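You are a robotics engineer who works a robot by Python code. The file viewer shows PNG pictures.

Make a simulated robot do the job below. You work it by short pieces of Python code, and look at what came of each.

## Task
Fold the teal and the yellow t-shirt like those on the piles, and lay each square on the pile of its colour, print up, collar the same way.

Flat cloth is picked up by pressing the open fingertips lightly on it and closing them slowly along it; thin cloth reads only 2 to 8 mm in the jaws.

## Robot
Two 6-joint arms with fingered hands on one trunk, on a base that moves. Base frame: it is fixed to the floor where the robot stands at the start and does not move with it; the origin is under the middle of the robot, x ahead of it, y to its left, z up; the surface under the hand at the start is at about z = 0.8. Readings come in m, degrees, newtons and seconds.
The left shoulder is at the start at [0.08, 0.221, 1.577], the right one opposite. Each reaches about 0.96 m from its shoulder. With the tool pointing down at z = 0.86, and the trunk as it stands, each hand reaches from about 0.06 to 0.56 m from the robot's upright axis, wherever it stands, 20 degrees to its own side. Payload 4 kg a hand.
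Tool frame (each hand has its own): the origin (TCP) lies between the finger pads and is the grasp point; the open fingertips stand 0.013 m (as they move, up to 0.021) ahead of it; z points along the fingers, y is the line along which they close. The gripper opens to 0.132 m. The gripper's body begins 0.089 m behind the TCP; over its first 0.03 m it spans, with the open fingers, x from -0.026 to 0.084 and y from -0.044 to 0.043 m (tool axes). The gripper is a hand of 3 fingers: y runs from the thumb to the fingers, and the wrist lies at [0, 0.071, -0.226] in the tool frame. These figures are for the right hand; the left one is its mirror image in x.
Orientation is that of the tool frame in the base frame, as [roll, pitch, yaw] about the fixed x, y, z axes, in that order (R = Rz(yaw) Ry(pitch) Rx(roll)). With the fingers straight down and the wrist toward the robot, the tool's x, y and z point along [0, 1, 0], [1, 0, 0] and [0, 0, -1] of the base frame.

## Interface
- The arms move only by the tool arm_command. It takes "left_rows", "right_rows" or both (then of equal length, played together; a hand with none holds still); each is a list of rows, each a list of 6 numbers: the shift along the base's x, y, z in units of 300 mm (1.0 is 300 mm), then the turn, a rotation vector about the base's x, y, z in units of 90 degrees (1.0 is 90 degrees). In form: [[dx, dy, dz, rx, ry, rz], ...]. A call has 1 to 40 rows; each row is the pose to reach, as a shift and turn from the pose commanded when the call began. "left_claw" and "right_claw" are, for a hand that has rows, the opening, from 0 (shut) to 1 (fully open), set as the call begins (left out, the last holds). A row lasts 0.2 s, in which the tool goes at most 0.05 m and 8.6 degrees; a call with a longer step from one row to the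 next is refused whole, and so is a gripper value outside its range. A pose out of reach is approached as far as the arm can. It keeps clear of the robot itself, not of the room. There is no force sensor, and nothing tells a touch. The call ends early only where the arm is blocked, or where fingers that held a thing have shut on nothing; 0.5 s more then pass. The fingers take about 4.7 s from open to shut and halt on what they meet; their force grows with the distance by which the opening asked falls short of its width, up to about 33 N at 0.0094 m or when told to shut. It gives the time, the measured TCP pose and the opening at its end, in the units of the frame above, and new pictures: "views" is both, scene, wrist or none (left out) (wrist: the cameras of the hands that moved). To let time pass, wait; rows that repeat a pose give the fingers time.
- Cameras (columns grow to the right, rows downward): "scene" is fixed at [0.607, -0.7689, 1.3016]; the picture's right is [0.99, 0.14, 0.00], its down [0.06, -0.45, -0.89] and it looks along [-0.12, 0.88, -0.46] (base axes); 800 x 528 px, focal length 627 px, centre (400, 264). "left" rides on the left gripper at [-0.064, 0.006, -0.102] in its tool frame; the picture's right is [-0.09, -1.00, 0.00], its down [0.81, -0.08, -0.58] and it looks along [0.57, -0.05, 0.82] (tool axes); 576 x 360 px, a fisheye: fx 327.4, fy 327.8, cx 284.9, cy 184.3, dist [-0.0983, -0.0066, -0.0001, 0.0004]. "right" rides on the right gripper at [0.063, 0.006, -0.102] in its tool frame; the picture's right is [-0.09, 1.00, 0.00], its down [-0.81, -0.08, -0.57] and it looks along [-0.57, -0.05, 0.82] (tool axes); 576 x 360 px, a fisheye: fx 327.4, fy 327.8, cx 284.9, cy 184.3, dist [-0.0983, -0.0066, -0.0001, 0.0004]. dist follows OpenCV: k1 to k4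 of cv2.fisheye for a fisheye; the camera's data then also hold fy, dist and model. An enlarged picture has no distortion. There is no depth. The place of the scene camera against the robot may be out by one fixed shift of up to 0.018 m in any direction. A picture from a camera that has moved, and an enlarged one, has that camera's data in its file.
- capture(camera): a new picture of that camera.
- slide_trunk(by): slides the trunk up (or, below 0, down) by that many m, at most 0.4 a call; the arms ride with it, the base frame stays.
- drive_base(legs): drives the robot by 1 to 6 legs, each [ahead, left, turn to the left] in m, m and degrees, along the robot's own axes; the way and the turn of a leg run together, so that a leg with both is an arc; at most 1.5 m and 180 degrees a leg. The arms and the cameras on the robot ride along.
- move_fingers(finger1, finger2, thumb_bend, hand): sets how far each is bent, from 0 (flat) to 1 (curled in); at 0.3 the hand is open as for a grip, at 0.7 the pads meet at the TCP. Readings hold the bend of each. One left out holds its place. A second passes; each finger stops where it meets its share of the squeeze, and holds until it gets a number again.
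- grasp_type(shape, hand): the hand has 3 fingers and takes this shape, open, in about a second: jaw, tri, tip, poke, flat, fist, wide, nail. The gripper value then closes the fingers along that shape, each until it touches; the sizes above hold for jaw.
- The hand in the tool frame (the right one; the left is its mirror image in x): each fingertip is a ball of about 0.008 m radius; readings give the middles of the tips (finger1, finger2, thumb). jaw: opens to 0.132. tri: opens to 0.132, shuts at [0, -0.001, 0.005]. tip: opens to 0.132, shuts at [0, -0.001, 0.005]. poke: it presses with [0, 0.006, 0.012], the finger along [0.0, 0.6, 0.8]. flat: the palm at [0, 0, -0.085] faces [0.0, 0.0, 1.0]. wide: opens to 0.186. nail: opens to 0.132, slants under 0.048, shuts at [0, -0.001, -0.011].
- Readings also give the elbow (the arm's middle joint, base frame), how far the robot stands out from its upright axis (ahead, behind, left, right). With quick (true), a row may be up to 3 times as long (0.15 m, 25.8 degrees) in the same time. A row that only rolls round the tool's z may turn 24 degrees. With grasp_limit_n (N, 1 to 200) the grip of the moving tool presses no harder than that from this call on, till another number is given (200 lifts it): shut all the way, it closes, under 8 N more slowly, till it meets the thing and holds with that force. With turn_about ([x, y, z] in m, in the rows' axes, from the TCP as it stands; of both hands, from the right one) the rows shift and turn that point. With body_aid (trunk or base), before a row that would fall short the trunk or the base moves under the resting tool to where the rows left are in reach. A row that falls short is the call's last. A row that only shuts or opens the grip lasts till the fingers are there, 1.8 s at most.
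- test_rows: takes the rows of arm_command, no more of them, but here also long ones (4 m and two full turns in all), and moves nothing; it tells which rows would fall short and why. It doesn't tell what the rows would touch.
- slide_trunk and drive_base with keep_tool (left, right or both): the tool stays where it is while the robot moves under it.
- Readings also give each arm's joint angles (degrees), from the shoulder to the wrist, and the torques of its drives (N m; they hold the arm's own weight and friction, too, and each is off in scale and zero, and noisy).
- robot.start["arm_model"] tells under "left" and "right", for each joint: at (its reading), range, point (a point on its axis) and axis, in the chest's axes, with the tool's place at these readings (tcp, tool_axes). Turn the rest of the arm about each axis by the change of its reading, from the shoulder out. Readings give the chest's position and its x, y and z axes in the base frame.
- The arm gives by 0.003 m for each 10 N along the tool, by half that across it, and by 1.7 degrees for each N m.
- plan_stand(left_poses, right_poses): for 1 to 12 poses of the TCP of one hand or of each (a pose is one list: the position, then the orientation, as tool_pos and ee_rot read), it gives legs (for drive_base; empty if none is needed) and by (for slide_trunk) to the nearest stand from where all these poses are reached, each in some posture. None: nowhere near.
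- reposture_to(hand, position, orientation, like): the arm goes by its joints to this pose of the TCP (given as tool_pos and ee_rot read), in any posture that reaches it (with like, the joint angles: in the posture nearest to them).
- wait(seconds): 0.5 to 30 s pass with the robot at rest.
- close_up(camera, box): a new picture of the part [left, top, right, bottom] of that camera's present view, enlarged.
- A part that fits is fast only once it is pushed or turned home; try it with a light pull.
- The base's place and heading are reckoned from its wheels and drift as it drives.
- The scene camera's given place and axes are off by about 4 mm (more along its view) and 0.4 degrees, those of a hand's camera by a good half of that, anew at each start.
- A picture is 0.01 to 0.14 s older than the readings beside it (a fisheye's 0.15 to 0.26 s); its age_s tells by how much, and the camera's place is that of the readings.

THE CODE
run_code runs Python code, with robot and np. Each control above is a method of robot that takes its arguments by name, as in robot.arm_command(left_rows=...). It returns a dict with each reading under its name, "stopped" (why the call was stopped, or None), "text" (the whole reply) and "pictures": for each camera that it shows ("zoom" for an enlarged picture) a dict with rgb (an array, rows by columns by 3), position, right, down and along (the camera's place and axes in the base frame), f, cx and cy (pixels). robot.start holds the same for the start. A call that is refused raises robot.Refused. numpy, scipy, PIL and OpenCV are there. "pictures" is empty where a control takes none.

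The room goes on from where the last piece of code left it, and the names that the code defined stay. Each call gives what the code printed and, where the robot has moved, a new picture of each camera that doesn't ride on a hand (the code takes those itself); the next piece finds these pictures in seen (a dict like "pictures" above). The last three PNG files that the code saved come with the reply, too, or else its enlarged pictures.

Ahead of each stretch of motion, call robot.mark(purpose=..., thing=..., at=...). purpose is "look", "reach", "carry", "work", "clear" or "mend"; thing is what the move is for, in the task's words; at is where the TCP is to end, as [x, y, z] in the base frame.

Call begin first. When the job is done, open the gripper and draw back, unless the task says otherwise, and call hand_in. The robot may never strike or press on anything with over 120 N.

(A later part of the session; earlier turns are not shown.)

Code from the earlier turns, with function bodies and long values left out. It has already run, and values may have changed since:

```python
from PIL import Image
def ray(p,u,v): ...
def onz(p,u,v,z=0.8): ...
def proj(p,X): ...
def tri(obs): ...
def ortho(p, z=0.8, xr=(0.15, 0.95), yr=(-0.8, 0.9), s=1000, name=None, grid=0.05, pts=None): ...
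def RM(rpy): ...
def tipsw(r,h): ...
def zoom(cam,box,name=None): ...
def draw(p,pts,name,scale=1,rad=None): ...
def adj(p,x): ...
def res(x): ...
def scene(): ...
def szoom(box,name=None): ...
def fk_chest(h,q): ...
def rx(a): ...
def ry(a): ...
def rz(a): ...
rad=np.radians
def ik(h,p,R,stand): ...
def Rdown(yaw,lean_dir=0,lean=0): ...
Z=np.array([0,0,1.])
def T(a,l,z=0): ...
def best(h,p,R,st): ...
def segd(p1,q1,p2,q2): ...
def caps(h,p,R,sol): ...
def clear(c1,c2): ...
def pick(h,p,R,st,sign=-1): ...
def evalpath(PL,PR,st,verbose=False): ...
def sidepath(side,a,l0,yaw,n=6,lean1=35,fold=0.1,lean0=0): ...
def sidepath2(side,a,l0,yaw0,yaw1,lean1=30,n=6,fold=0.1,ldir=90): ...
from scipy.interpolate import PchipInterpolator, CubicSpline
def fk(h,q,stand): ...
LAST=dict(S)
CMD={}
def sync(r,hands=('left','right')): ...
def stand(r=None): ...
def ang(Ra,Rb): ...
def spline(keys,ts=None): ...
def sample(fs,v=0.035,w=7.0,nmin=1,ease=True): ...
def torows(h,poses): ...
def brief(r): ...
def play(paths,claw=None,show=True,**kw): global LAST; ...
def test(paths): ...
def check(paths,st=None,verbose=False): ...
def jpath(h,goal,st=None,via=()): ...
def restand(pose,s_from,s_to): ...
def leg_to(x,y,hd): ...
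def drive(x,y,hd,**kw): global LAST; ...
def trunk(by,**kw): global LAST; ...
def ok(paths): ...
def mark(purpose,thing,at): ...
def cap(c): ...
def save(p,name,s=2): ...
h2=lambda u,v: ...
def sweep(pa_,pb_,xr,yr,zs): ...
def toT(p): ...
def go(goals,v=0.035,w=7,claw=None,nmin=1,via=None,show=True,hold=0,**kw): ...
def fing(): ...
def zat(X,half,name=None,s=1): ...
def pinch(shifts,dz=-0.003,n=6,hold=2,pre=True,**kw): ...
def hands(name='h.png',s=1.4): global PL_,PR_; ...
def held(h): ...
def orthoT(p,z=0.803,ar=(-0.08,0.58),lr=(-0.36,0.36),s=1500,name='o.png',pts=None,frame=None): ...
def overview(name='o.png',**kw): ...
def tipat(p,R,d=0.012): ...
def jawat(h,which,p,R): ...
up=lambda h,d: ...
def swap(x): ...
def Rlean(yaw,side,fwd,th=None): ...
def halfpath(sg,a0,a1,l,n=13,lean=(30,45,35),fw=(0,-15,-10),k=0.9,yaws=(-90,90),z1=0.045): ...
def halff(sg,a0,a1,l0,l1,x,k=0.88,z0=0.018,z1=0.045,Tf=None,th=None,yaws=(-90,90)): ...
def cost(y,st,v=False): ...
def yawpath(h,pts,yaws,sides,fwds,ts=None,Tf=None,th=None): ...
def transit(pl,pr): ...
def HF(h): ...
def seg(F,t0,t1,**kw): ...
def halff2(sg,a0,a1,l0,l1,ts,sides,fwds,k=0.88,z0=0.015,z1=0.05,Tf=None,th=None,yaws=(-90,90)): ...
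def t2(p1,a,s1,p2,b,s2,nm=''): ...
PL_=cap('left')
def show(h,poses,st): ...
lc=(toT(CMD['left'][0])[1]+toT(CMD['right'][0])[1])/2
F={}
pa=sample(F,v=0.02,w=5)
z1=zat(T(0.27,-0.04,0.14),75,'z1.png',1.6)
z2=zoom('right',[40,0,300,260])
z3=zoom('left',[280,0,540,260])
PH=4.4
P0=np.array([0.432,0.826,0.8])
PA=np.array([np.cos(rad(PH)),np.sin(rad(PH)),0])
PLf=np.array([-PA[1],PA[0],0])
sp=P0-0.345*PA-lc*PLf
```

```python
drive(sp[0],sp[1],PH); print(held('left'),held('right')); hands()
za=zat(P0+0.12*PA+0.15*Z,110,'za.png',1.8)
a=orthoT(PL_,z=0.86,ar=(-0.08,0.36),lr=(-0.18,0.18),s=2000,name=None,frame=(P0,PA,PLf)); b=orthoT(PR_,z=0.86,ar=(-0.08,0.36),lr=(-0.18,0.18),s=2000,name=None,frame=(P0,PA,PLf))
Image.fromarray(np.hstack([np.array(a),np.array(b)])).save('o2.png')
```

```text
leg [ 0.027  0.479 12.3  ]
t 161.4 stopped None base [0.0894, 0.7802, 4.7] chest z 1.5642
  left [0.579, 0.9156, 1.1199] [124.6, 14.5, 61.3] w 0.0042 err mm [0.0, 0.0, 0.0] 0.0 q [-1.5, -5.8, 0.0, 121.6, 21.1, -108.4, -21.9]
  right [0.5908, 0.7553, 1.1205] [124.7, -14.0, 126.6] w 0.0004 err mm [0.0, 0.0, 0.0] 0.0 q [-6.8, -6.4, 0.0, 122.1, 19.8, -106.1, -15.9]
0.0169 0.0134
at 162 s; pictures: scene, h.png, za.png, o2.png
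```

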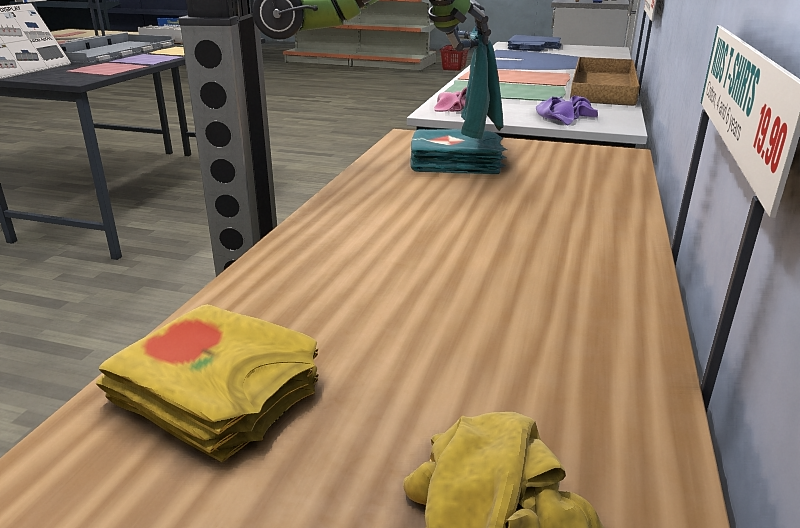

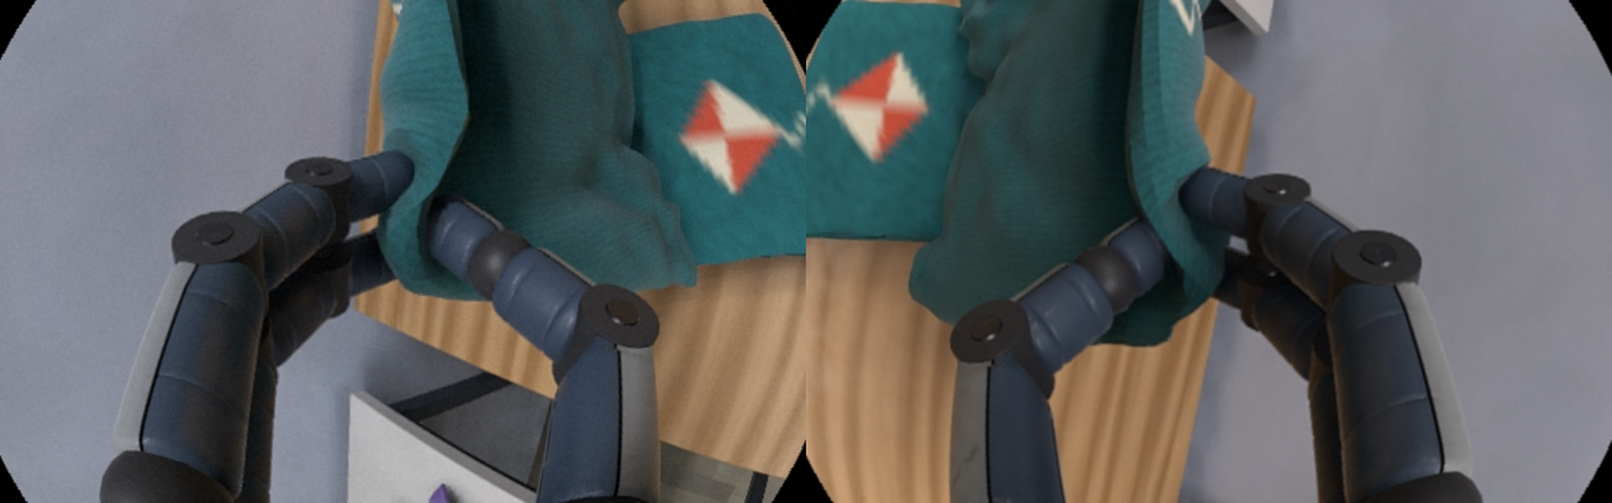

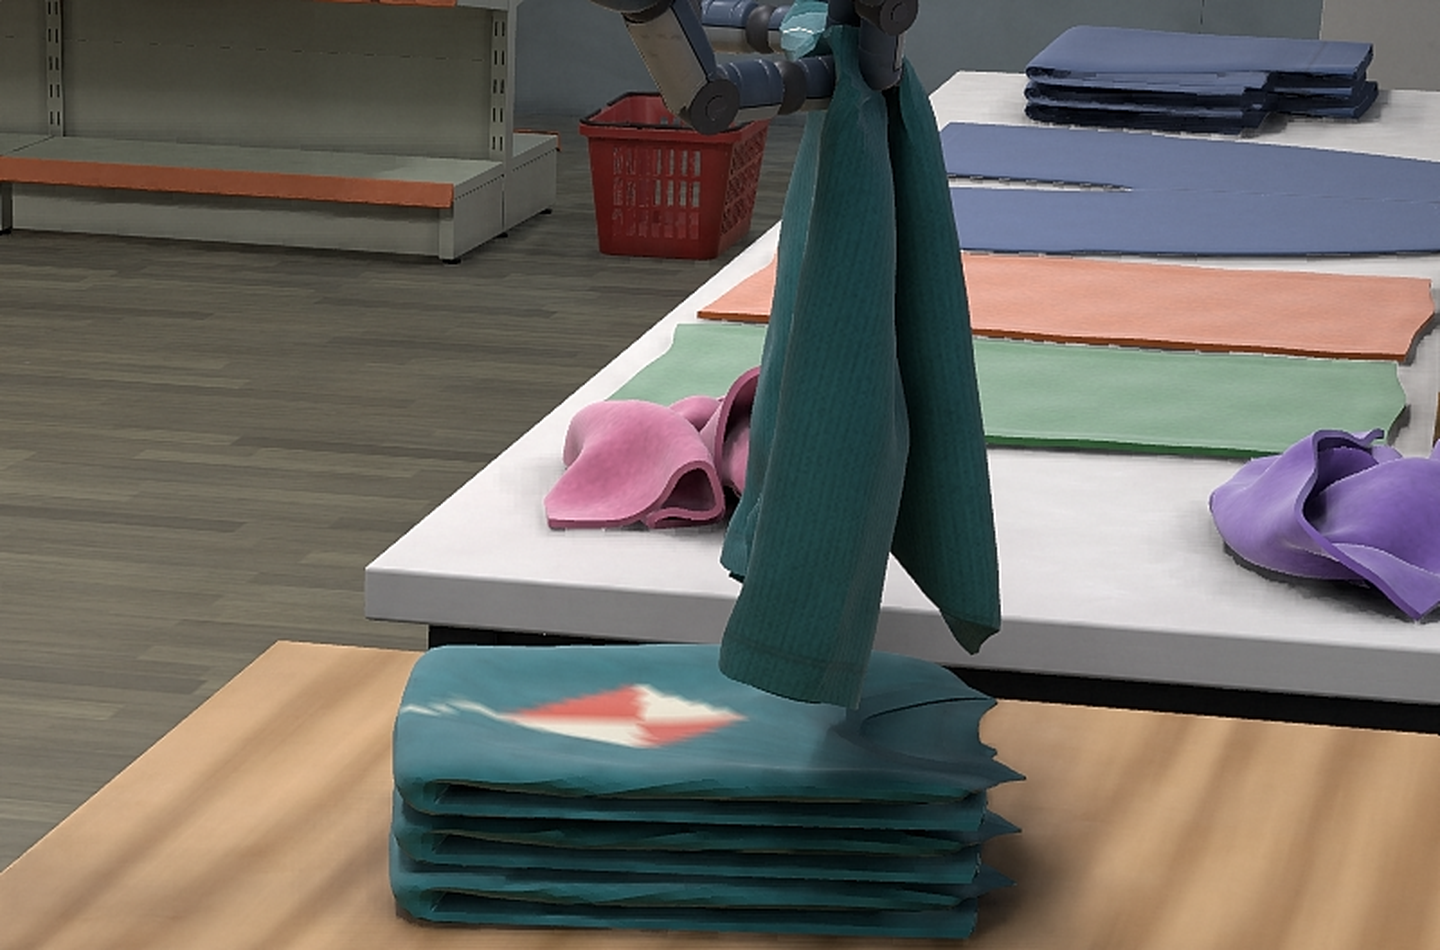

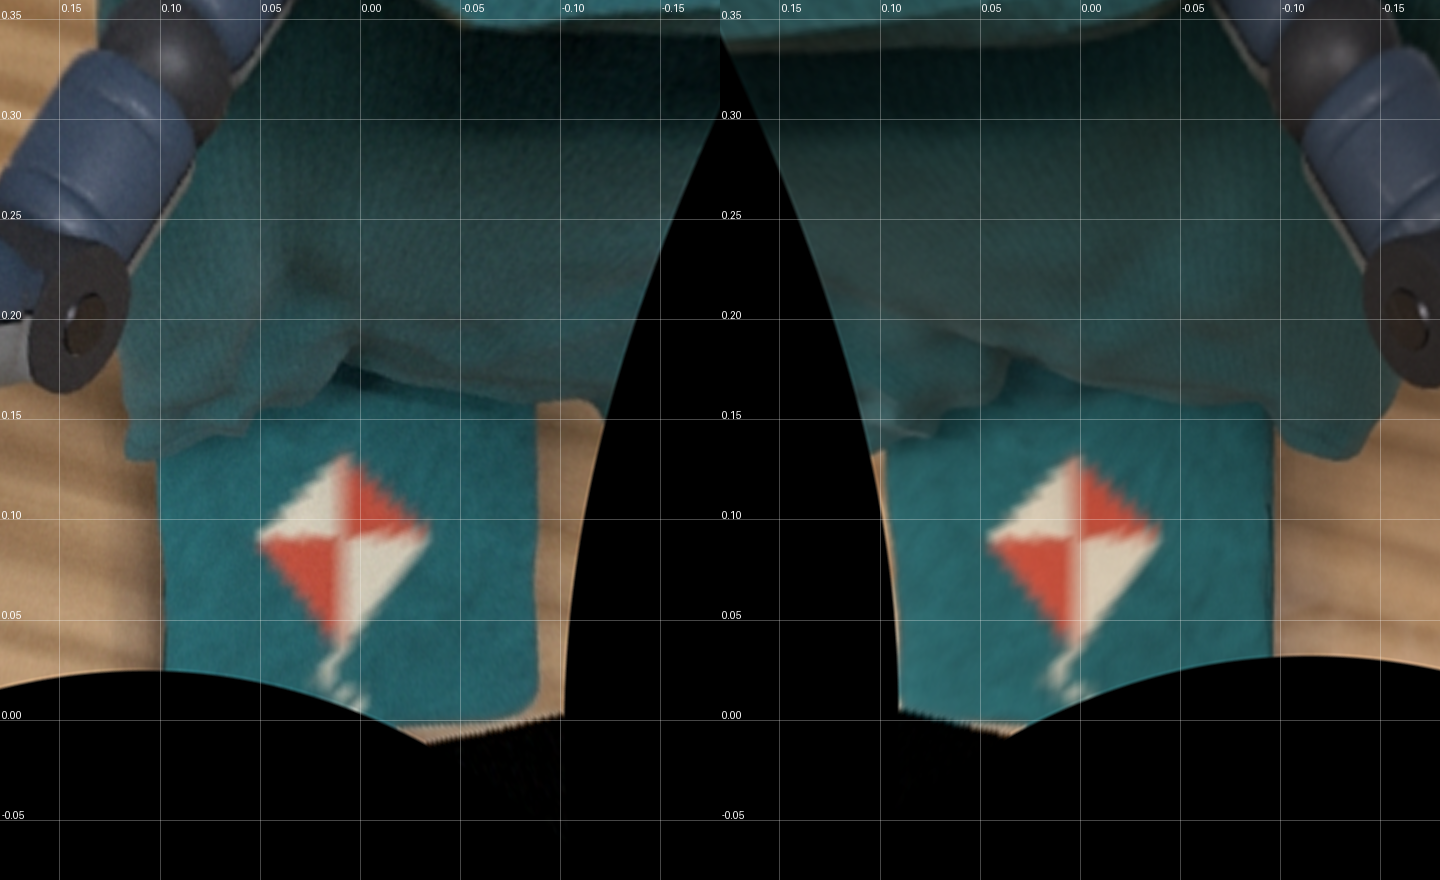

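```python
def TP(a,l,z=0): return P0+a*PA+l*PLf+z*Z
def toP(p): d=np.array(p)-P0; return np.round([d@PA,d@PLf,d[2]],4)
print(toP(CMD['left'][0]),toP(CMD['right'][0]))
ks=[(0.235,0.322),(0.272,0.305),(0.262,0.277),(0.21,0.26),(0.15,0.238),(0.095,0.198),(0.055,0.15),(0.033,0.115)]
F={}
for h,sg in (('left',1),('right',-1)):
    pts=[CMD[h][0]]+[TP(a,0.003+sg*0.081,z) for a,z in ks]
    n=len(pts); ts=np.linspace(0,1,n)
    cs=CubicSpline(ts,np.array(pts),bc_type='natural')
    F[h]=(lambda s,cs=cs,sg=sg:(cs(s),Rlean(sg*(-25-15*s),sg*38,-42,th=PH+0.3*(1-s))))
pa=sample(F,v=0.02,w=5); print(len(pa['left']),check(pa)); assert ok(pa)
mark('carry','folded teal t-shirt onto the teal pile',TP(0.018,0.084,0.094))
play(pa); print(held('left'),held('right')); hands()
za=zat(TP(0.12,0,0.09),75,'za.png',1.8)
a=orthoT(PL_,z=0.88,ar=(-0.08,0.36),lr=(-0.18,0.18),s=2000,name=None,frame=(P0,PA,PLf)); b=orthoT(PR_,z=0.88,ar=(-0.08,0.36),lr=(-0.18,0.18),s=2000,name=None,frame=(P0,PA,PLf))
Image.fromarray(np.hstack([np.array(a),np.array(b)])).save('o2.png')
```

```text
[0.1534 0.0781 0.3199] [ 0.1529 -0.0827  0.3205]
24 (np.float64(7.0), np.float64(0.091), np.float64(4.0))
t 168.6 stopped None base [0.0893, 0.7806, 4.7] chest z 1.5643
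  left [0.4579, 0.9093, 0.916] [123.4, 1.8, 53.6] w 0.0042 err mm [-0.6, -3.0, 1.0] 0.2 q [-5.2, -26.4, 0.0, 103.6, 12.3, -65.1, -39.8]
  right [0.4709, 0.7494, 0.9159] [123.2, -2.0, 135.2] w 0.0004 err mm [0.0, -1.4, 0.9] 0.3 q [-17.3, -25.4, 0.0, 103.0, 9.2, -63.1, -26.0]
0.0169 0.0132
at 169 s; pictures: scene, h.png, za.png, o2.png
```

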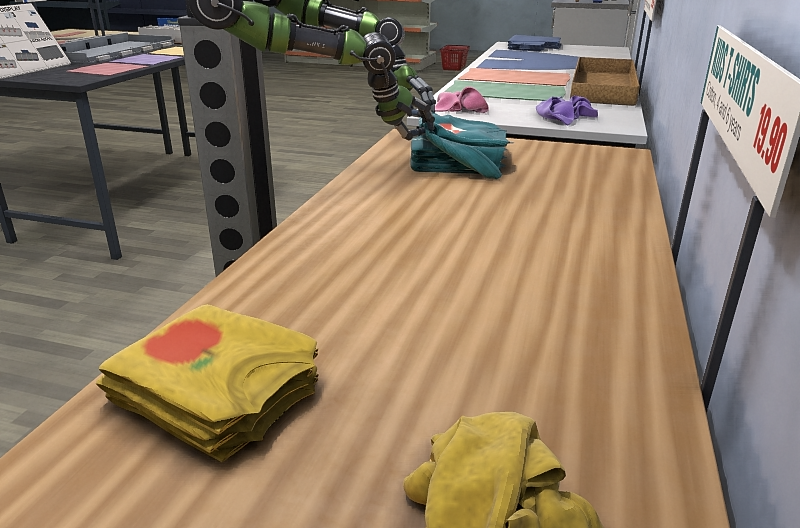

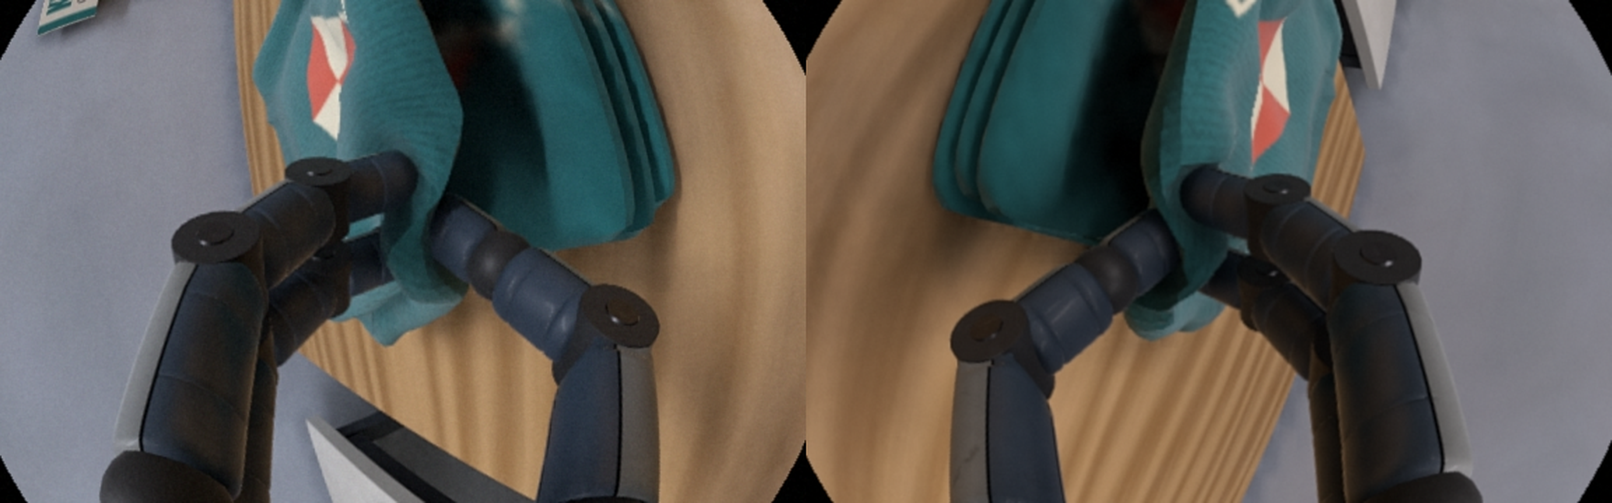

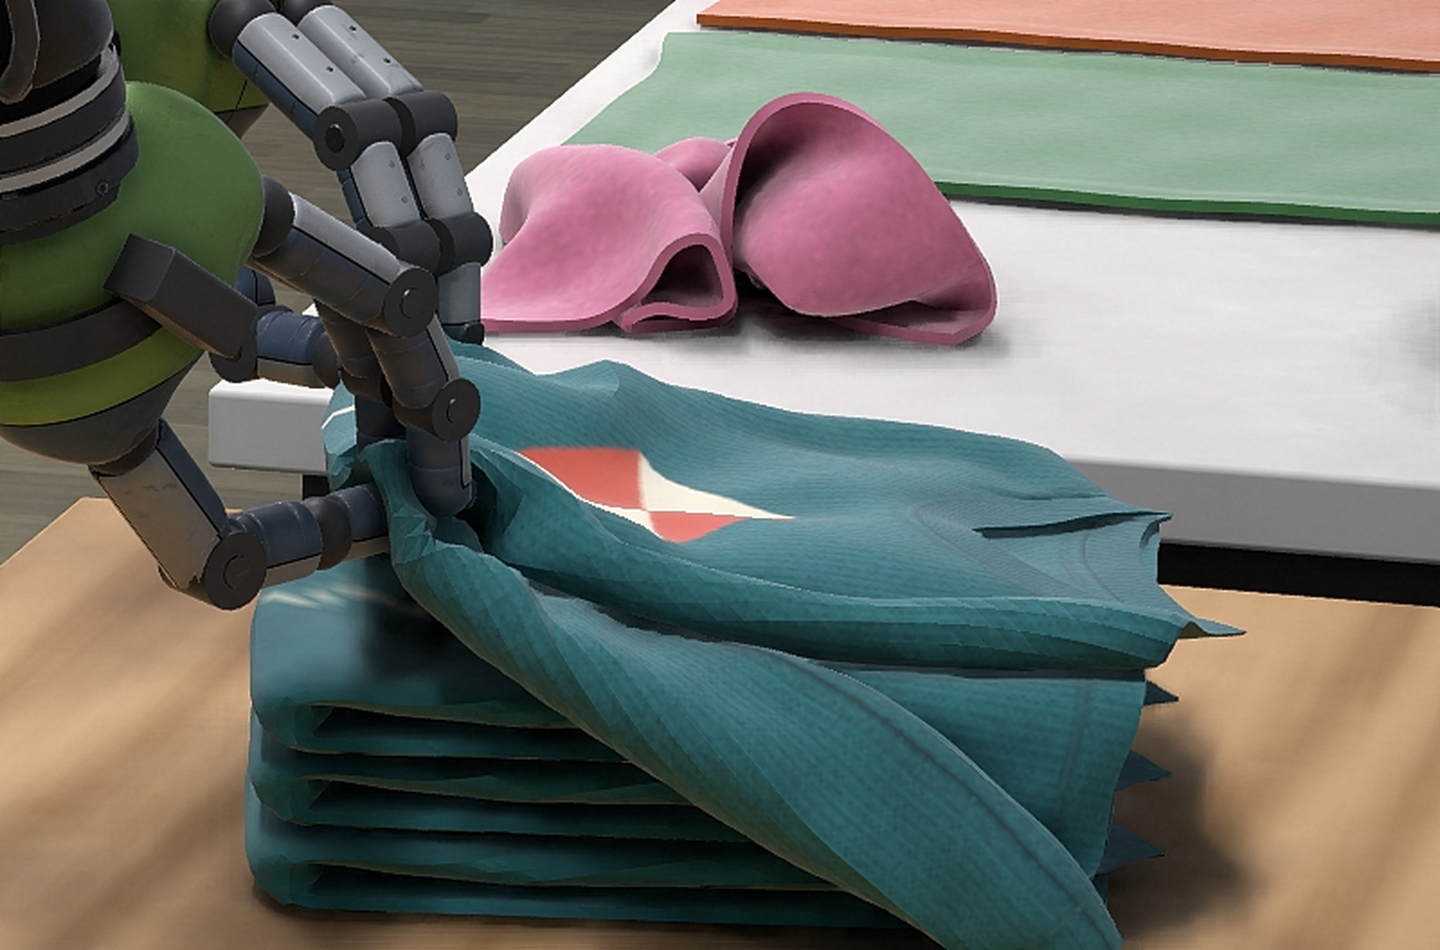

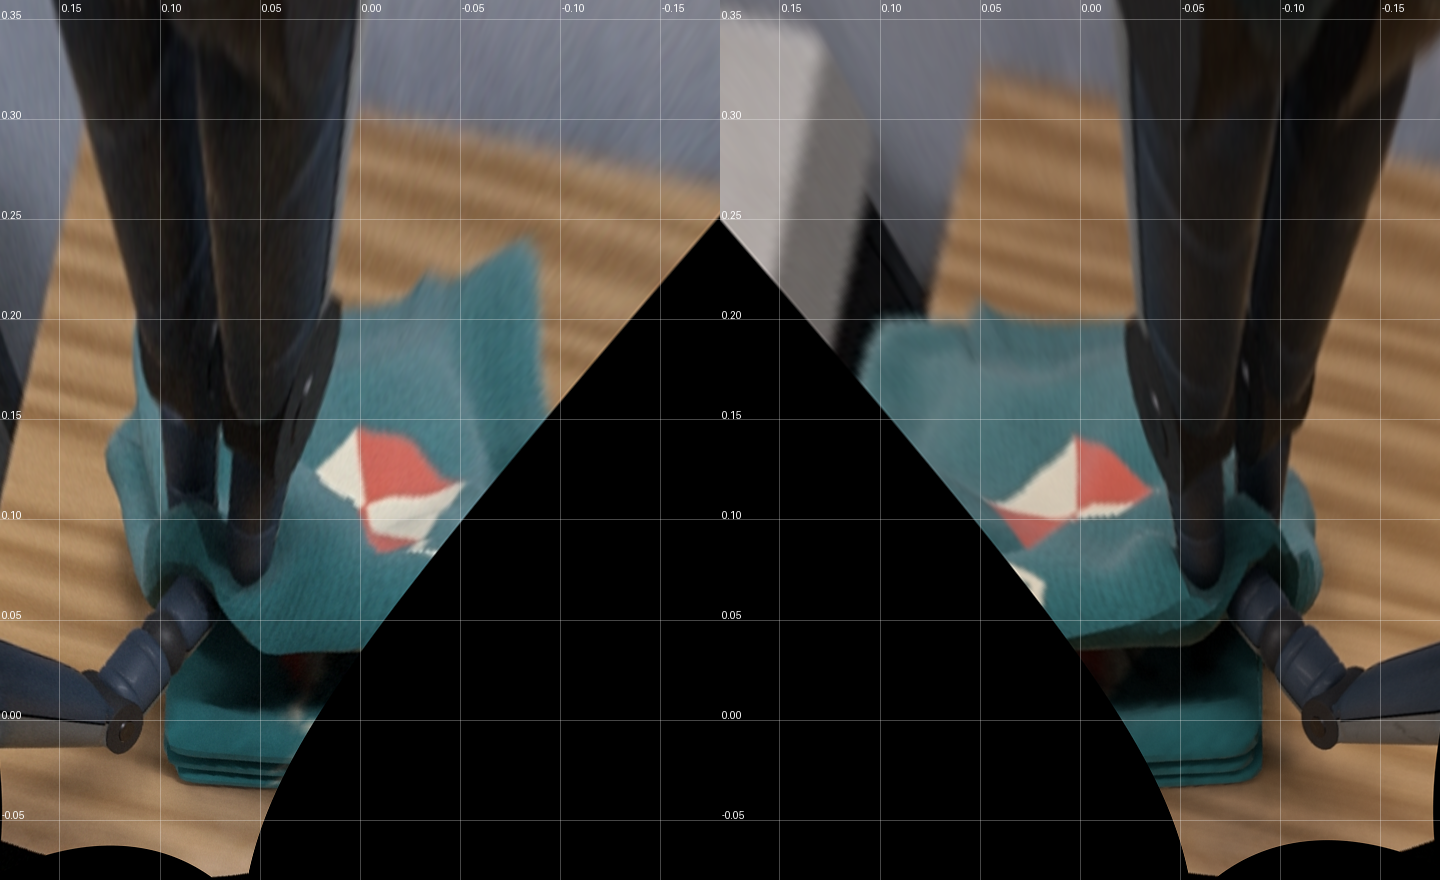

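```python
Rr_={h:CMD[h][1] for h in CMD}
go({'left':(TP(0.015,0.085,0.092),Rr_['left']),'right':(TP(0.015,-0.077,0.092),Rr_['right'])},v=0.012,show=False)
za=zat(TP(0.12,0,0.07),75,'za.png',1.5)
mark('clear','teal t-shirt',TP(-0.04,0.15,0.14))
pa={}
for h,sg in (('left',1),('right',-1)):
    p,R=CMD[h]; d=(-PA*0.72+sg*PLf*0.66+Z*0.2)
    pa[h]=[(p+d*x+Z*z,R) for x,z in ((0,0.001),(0,0.003),(0.001,0.005),(0.004,0.006),(0.012,0.006),(0.024,0.006),(0.04,0.008),(0.055,0.014),(0.066,0.024),(0.07,0.032))]
assert ok(pa); play(pa,claw={'left':0.026,'right':0.026})
zb=zat(TP(0.12,0,0.07),75,'zb.png',1.8); hands()
```

```text
t 173.3 stopped None base [0.0893, 0.7806, 4.7] chest z 1.5643
  left [0.3858, 0.9515, 0.9381] [123.5, 1.6, 53.6] w 0.0266 err mm [-0.8, -2.6, 0.1] 0.3 q [13.7, -36.9, 0.0, 112.8, 15.6, -68.2, -59.5]
  right [0.4054, 0.6984, 0.9379] [123.4, -1.8, 135.3] w 0.0274 err mm [-0.8, -2.0, -0.1] 0.1 q [-6.8, -37.6, 0.0, 113.0, 11.9, -62.9, -37.6]
at 173 s; pictures: scene, za.png, zb.png, h.png
```

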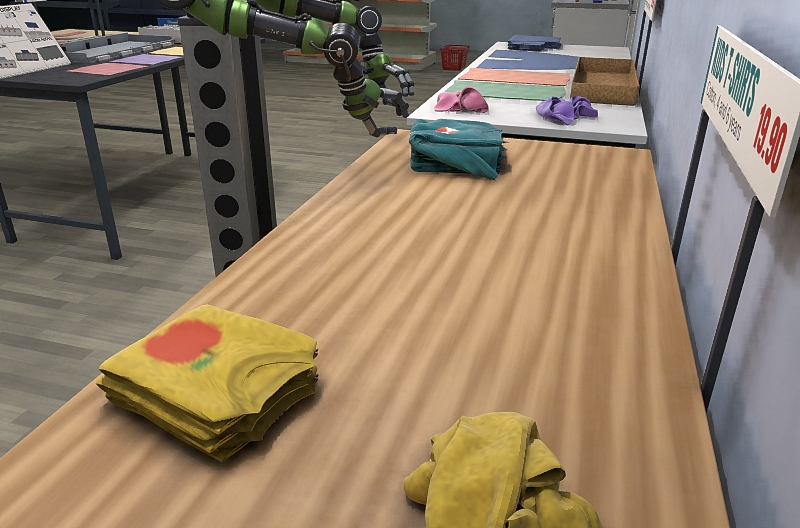

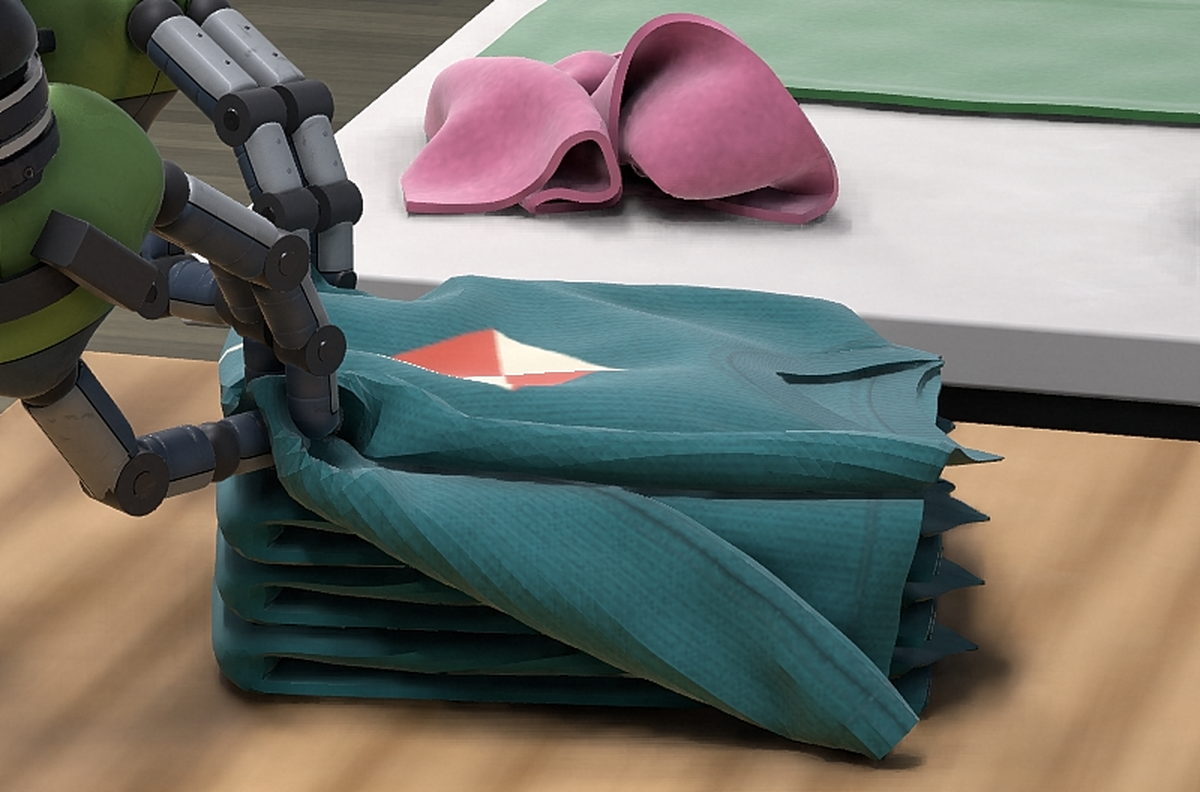

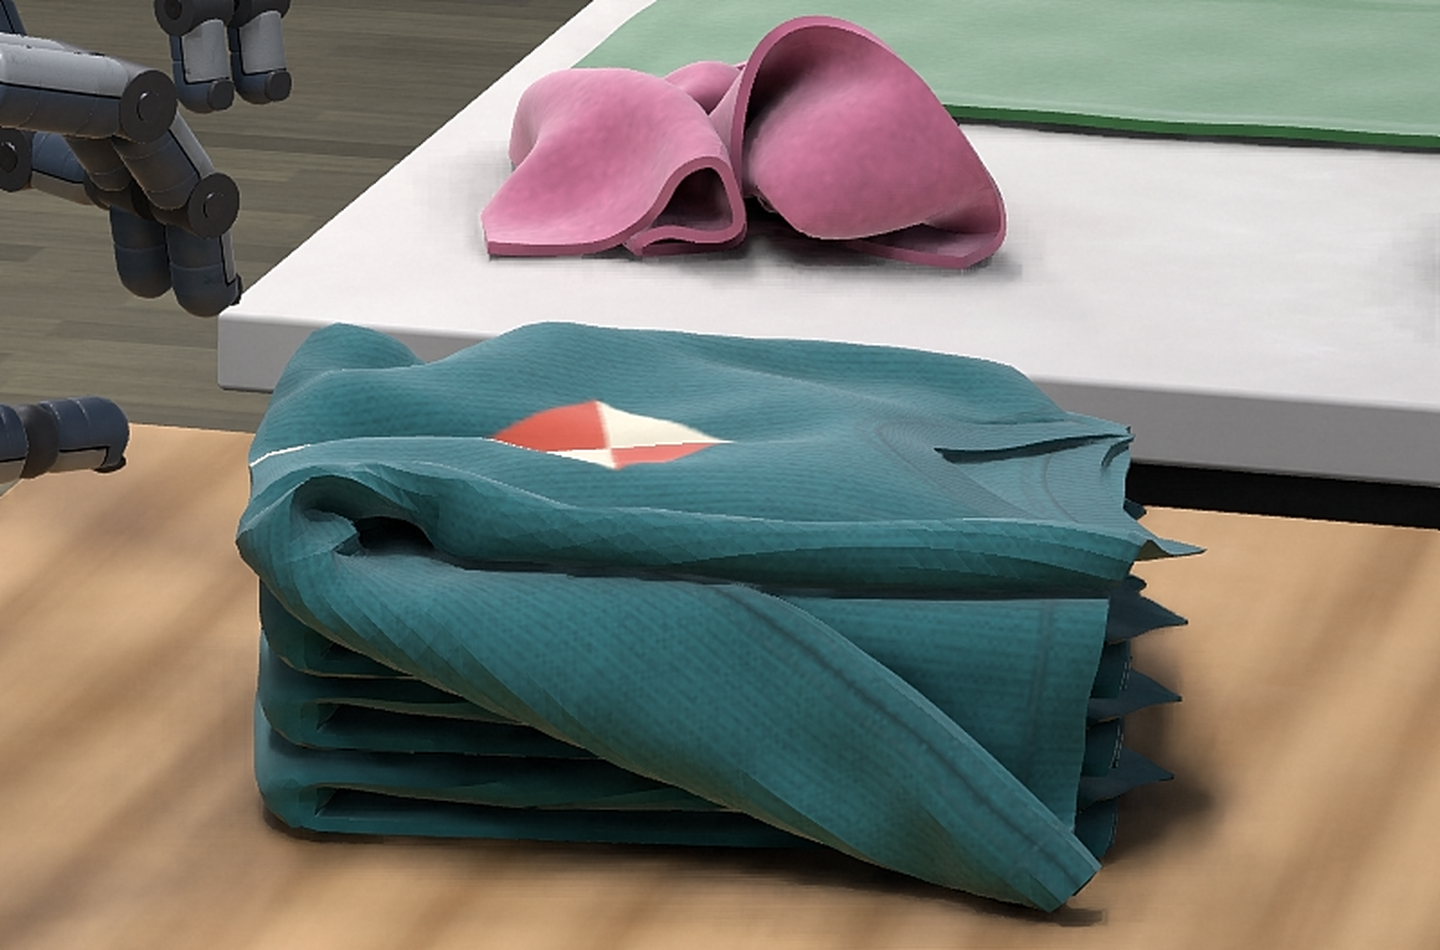

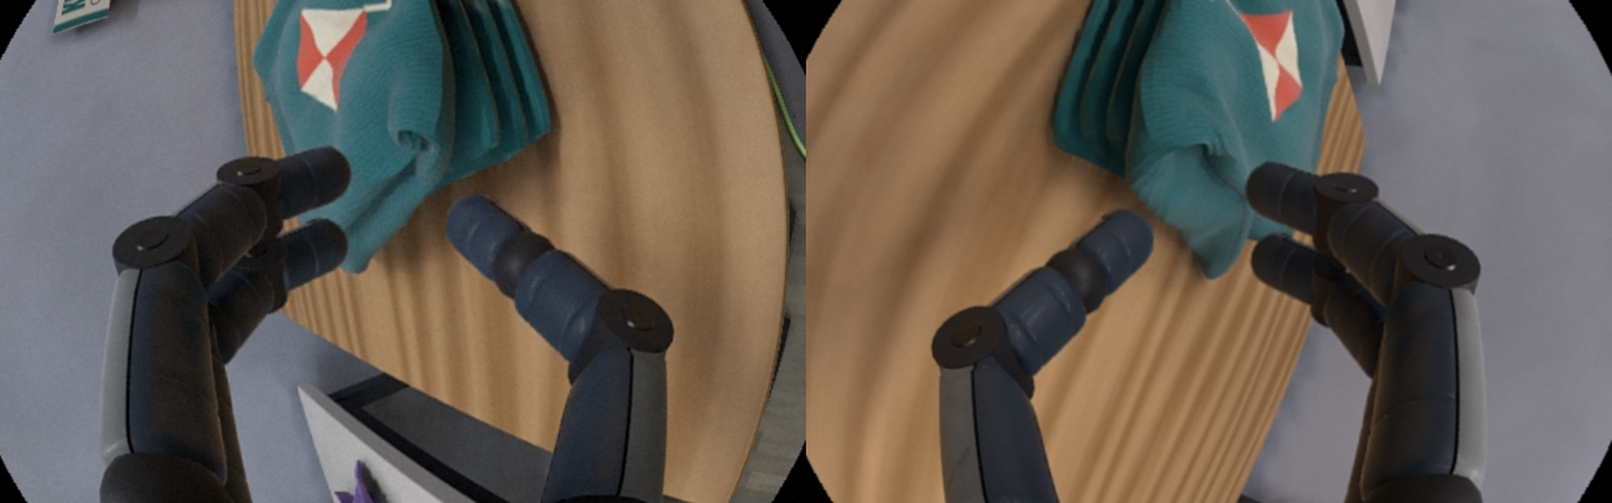

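```python
p=zat(TP(0.11,0,0.04),0.22,'z1.png',4) if False else None
import inspect
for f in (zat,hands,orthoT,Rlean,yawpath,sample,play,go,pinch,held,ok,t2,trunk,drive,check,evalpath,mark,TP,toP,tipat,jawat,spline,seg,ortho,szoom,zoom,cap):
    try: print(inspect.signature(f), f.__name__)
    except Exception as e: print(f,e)
print(CMD)
hands()
p=cap('scene'); save(p,'s.png',1.5)
```

```text
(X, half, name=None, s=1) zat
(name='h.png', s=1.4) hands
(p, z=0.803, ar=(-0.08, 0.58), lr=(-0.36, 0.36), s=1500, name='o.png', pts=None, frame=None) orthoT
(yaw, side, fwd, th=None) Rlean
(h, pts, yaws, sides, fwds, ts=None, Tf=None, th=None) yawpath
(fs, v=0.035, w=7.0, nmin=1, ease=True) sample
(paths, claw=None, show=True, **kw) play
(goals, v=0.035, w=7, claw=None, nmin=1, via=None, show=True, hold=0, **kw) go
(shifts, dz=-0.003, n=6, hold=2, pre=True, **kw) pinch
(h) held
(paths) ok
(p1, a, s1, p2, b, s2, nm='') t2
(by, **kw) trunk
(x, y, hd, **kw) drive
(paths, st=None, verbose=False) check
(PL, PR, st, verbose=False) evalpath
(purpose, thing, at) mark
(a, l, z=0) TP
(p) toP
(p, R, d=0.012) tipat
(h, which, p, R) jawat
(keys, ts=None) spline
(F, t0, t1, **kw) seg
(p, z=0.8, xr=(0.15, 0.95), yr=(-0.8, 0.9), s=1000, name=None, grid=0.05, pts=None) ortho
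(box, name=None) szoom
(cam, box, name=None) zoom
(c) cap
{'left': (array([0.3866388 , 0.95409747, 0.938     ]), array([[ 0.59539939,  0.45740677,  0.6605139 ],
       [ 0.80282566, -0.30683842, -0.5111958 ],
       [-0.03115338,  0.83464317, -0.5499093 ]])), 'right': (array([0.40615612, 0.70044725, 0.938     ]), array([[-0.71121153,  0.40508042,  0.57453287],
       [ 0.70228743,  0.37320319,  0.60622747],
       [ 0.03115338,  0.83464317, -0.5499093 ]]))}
at 173 s; pictures: h.png, s.png
```

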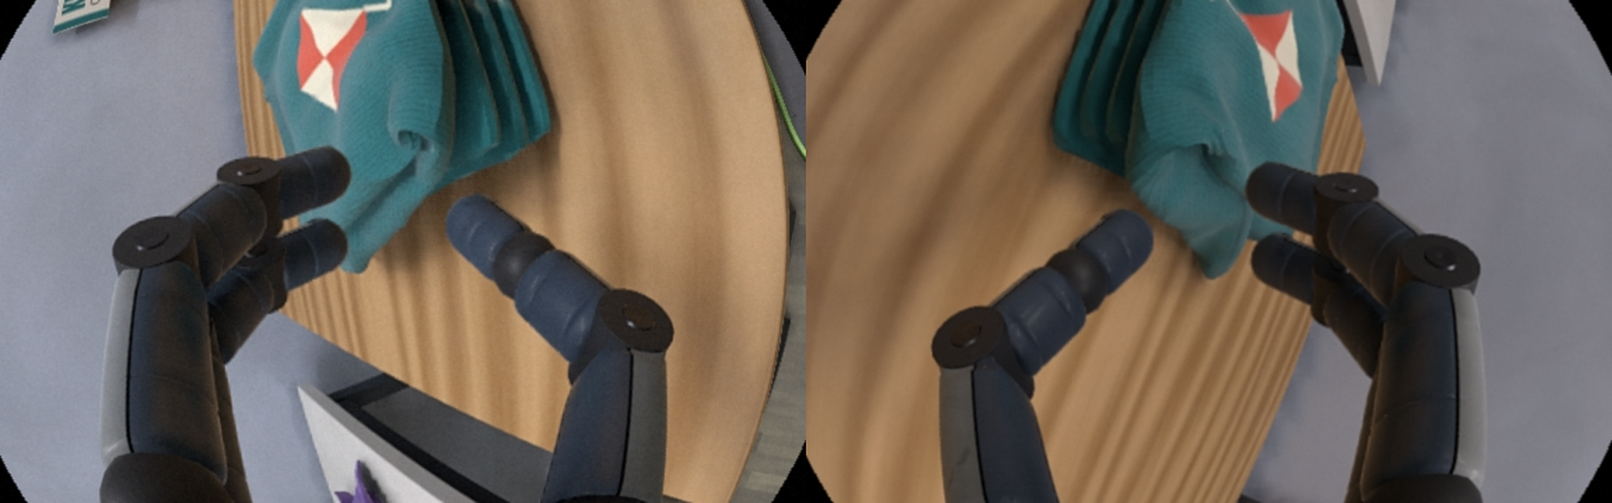

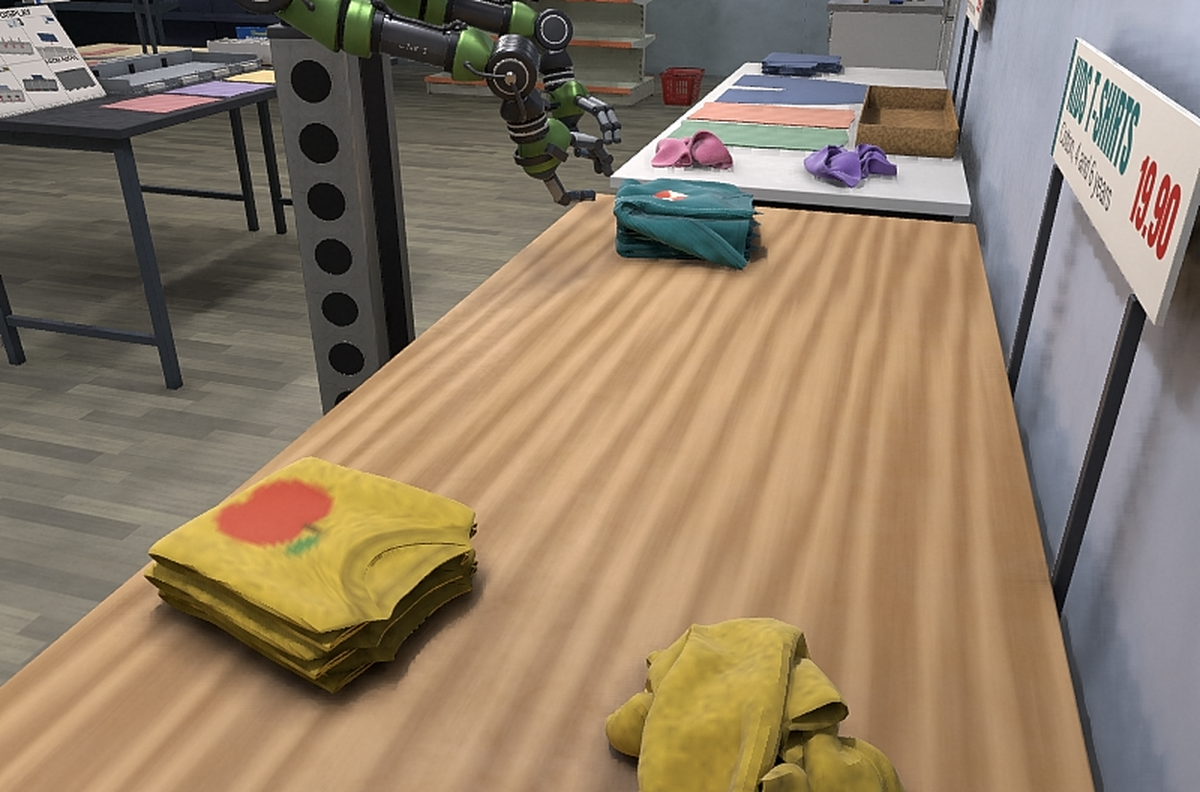

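```python
p=zat(TP(0.11,0,0.04),70,'z1.png',1)
print(p['rgb'].shape)
zl=zoom('left',[130,0,430,210],'z2.png')
zr=zoom('right',[150,0,420,210],'z3.png')
import inspect
```

```text
(528, 800, 3)
at 173 s; pictures: z1.png, z2.png, z3.png
```

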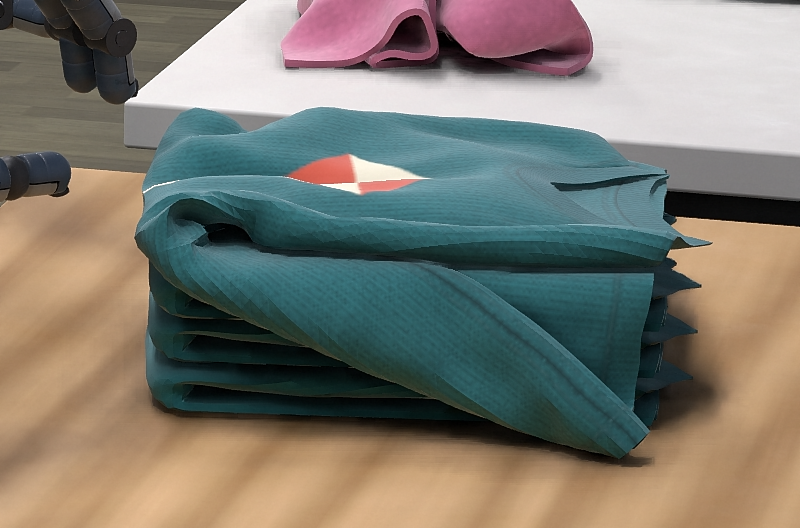

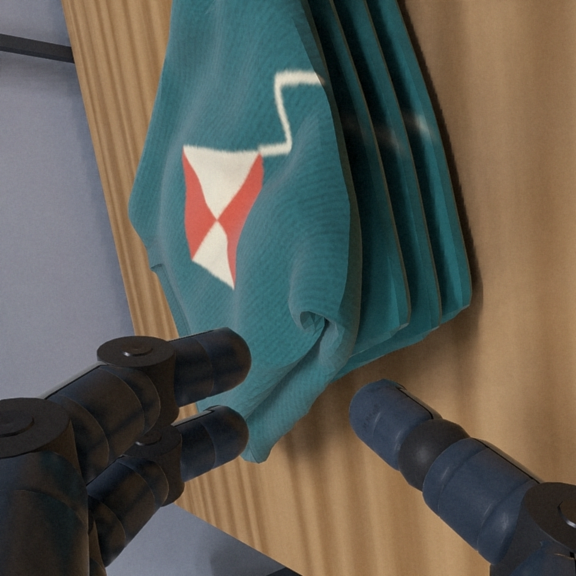

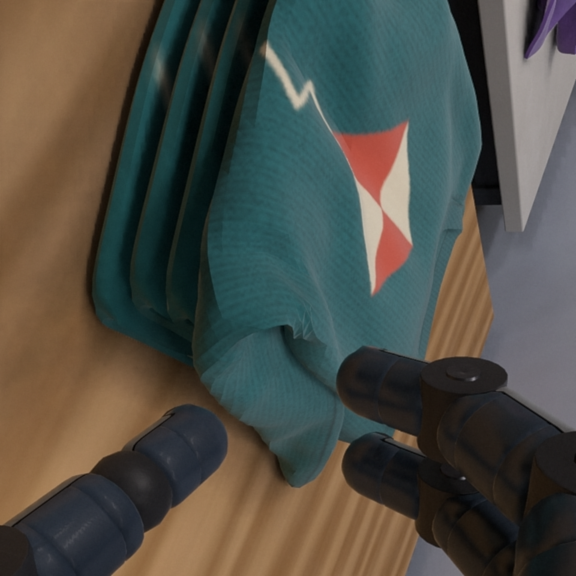

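```python
pz=p
for z in (0.80,0.82,0.84,0.86,0.87):
    print(z,'L corner',np.round(toP(onz(zl,255,460,z)),3),'R corner',np.round(toP(onz(zr,295,485,z)),3))
X=tri([pz,zr],[(625,456),(295,485)]) if False else None
```

```text
0.8 L corner [0.294 0.136 0.   ] R corner [ 0.218 -0.146  0.   ]
0.82 L corner [0.252 0.136 0.02 ] R corner [ 0.182 -0.144  0.02 ]
0.84 L corner [0.208 0.136 0.04 ] R corner [ 0.147 -0.143  0.04 ]
0.86 L corner [0.166 0.136 0.06 ] R corner [ 0.111 -0.142  0.06 ]
0.87 L corner [0.144 0.136 0.07 ] R corner [ 0.093 -0.141  0.07 ]
at 173 s; pictures: none, as the robot has not moved
```

```python
def t2P(p1,a,p2,b,nm=''):
    X,e=tri([(p1,*a),(p2,*b)]); print(nm,np.round(toP(X),3),e); return X
t2P(pz,(625,456),zr,(295,485),'R corner')
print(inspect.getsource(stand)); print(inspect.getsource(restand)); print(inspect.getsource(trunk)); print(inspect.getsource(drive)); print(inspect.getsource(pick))
print(stand())
print(LAST['text'][:1500])
```

```text
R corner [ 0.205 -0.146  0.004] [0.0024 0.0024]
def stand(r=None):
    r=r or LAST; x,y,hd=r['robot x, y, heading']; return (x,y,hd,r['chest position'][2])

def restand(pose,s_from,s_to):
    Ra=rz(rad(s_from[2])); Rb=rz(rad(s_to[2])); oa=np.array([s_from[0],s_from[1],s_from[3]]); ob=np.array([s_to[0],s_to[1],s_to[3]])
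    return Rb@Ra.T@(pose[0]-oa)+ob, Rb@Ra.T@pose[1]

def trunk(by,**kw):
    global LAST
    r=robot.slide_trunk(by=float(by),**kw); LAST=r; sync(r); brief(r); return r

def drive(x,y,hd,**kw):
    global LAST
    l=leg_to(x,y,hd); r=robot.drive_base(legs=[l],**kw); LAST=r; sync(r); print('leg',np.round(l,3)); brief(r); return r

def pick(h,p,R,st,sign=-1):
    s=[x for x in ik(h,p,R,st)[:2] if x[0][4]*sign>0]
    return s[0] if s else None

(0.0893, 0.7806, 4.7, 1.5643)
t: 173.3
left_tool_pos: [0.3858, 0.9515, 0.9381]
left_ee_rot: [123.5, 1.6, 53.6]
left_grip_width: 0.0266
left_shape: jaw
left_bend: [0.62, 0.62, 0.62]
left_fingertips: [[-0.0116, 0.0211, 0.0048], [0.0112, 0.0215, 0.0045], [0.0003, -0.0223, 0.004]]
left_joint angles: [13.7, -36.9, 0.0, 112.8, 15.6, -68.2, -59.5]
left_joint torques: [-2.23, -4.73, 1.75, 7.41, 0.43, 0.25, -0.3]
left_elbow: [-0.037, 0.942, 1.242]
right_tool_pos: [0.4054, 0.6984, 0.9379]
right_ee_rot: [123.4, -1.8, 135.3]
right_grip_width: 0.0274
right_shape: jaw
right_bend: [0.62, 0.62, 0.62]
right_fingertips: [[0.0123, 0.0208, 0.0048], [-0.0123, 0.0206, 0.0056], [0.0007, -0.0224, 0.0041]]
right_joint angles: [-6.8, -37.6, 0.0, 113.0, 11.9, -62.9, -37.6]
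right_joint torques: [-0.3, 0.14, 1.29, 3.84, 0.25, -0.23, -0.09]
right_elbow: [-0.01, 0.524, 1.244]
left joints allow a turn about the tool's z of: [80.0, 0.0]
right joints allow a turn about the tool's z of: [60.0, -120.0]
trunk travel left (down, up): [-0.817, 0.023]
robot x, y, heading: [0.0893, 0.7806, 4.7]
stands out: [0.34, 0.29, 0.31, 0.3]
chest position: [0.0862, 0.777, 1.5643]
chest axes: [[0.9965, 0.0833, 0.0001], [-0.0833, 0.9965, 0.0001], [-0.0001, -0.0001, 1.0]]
at 173 s; pictures: none, as the robot has not moved
```

```python
st0=stand()
for cz in (1.564,1.5,1.44,1.38,1.32):
    st=(*st0[:3],cz); out=[]
    for yaw,side,fwd in ((-70,-15,-10),(-70,-15,-25),(-90,-15,0),(-45,-15,-20)):
        PR=[(TP(0.197,-0.135,0.015),Rlean(yaw,side,fwd,th=PH)),(TP(0.24,-0.13,0.07),Rlean(yaw,side,fwd,th=PH)),(TP(0.25,-0.02,0.07),Rlean(yaw,side,fwd,th=PH))]
        PL=[(TP(0.197,0.13,0.04),Rlean(-yaw,-side,fwd,th=PH)),(TP(0.24,0.13,0.07),Rlean(-yaw,-side,fwd,th=PH)),(TP(0.25,0.05,0.07),Rlean(-yaw,-side,fwd,th=PH))]
        out.append(evalpath(PL,PR,st))
    print(cz,out, evalpath([restand(CMD['left'],st0,st)],[restand(CMD['right'],st0,st)],st))
```

```text
1.564 [(np.float64(21.9), np.float64(0.0), np.float64(12.5)), (np.float64(36.5), np.float64(0.0), np.float64(14.0)), (np.float64(9.9), np.float64(0.0), np.float64(14.1)), (np.float64(26.0), np.float64(-0.018), np.float64(12.7))] (np.float64(27.7), np.float64(0.184), 0)
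1.5 [(np.float64(20.1), np.float64(0.0), np.float64(12.5)), (np.float64(28.9), np.float64(0.0), np.float64(14.0)), (np.float64(26.0), np.float64(0.0), np.float64(12.2)), (np.float64(15.7), np.float64(-0.018), np.float64(12.7))] (np.float64(27.7), np.float64(0.184), 0)
1.44 [(np.float64(13.2), np.float64(0.0), np.float64(12.5)), (np.float64(22.5), np.float64(0.0), np.float64(14.0)), (np.float64(19.5), np.float64(0.0), np.float64(12.2)), (np.float64(7.8), np.float64(-0.018), np.float64(12.7))] (np.float64(27.7), np.float64(0.184), 0)
1.38 [(np.float64(7.3), np.float64(0.0), np.float64(12.5)), (np.float64(16.6), np.float64(0.0), np.float64(14.0)), (np.float64(13.8), np.float64(0.0), np.float64(12.2)), (np.float64(0.6), np.float64(-0.018), np.float64(12.7))] (np.float64(27.7), np.float64(0.184), 0)
1.32 [(np.float64(2.0), np.float64(0.0), np.float64(12.5)), (np.float64(10.9), np.float64(0.0), np.float64(14.0)), (np.float64(8.8), np.float64(0.0), np.float64(12.2)), (np.float64(-5.8), np.float64(-0.018), np.float64(12.7))] (np.float64(27.7), np.float64(0.184), 0)
at 173 s; pictures: none, as the robot has not moved
```

```python
pR=TP(0.185,-0.15,0.10); pL=TP(0.185,0.15,0.12)
fs={'right':yawpath('right',[CMD['right'][0],TP(0.08,-0.155,0.135),pR],[40,-15,-70],[-38,-28,-15],[-42,-35,-22],th=PH),
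    'left':yawpath('left',[CMD['left'][0],TP(0.08,0.155,0.14),pL],[-40,15,70],[38,28,15],[-42,-35,-22],th=PH)}
pa=sample(fs,0.035,8)
print(len(pa['left']),check(pa),ok(pa))
assert ok(pa)
mark('mend','teal t-shirt: hanging hem corners',pR)
play(pa,claw={'left':0.04,'right':0.04})
hands()
```

```text
16 (np.float64(12.0), np.float64(0.19), np.float64(8.0)) True
t 177.8 stopped None base [0.0893, 0.7806, 4.7] chest z 1.5643
  left [0.6051, 0.9874, 0.9197] [-172.8, 25.8, 165.8] w 0.0399 err mm [0.2, -2.4, -0.3] 0.3 q [9.9, 4.4, 0.0, 78.6, 51.8, -91.1, 46.8]
  right [0.628, 0.6889, 0.8995] [-173.0, -25.7, 22.7] w 0.0407 err mm [0.0, -1.7, -0.5] 0.1 q [5.0, 3.8, 0.0, 75.9, 52.4, -84.3, 48.0]
at 178 s; pictures: scene, h.png
```

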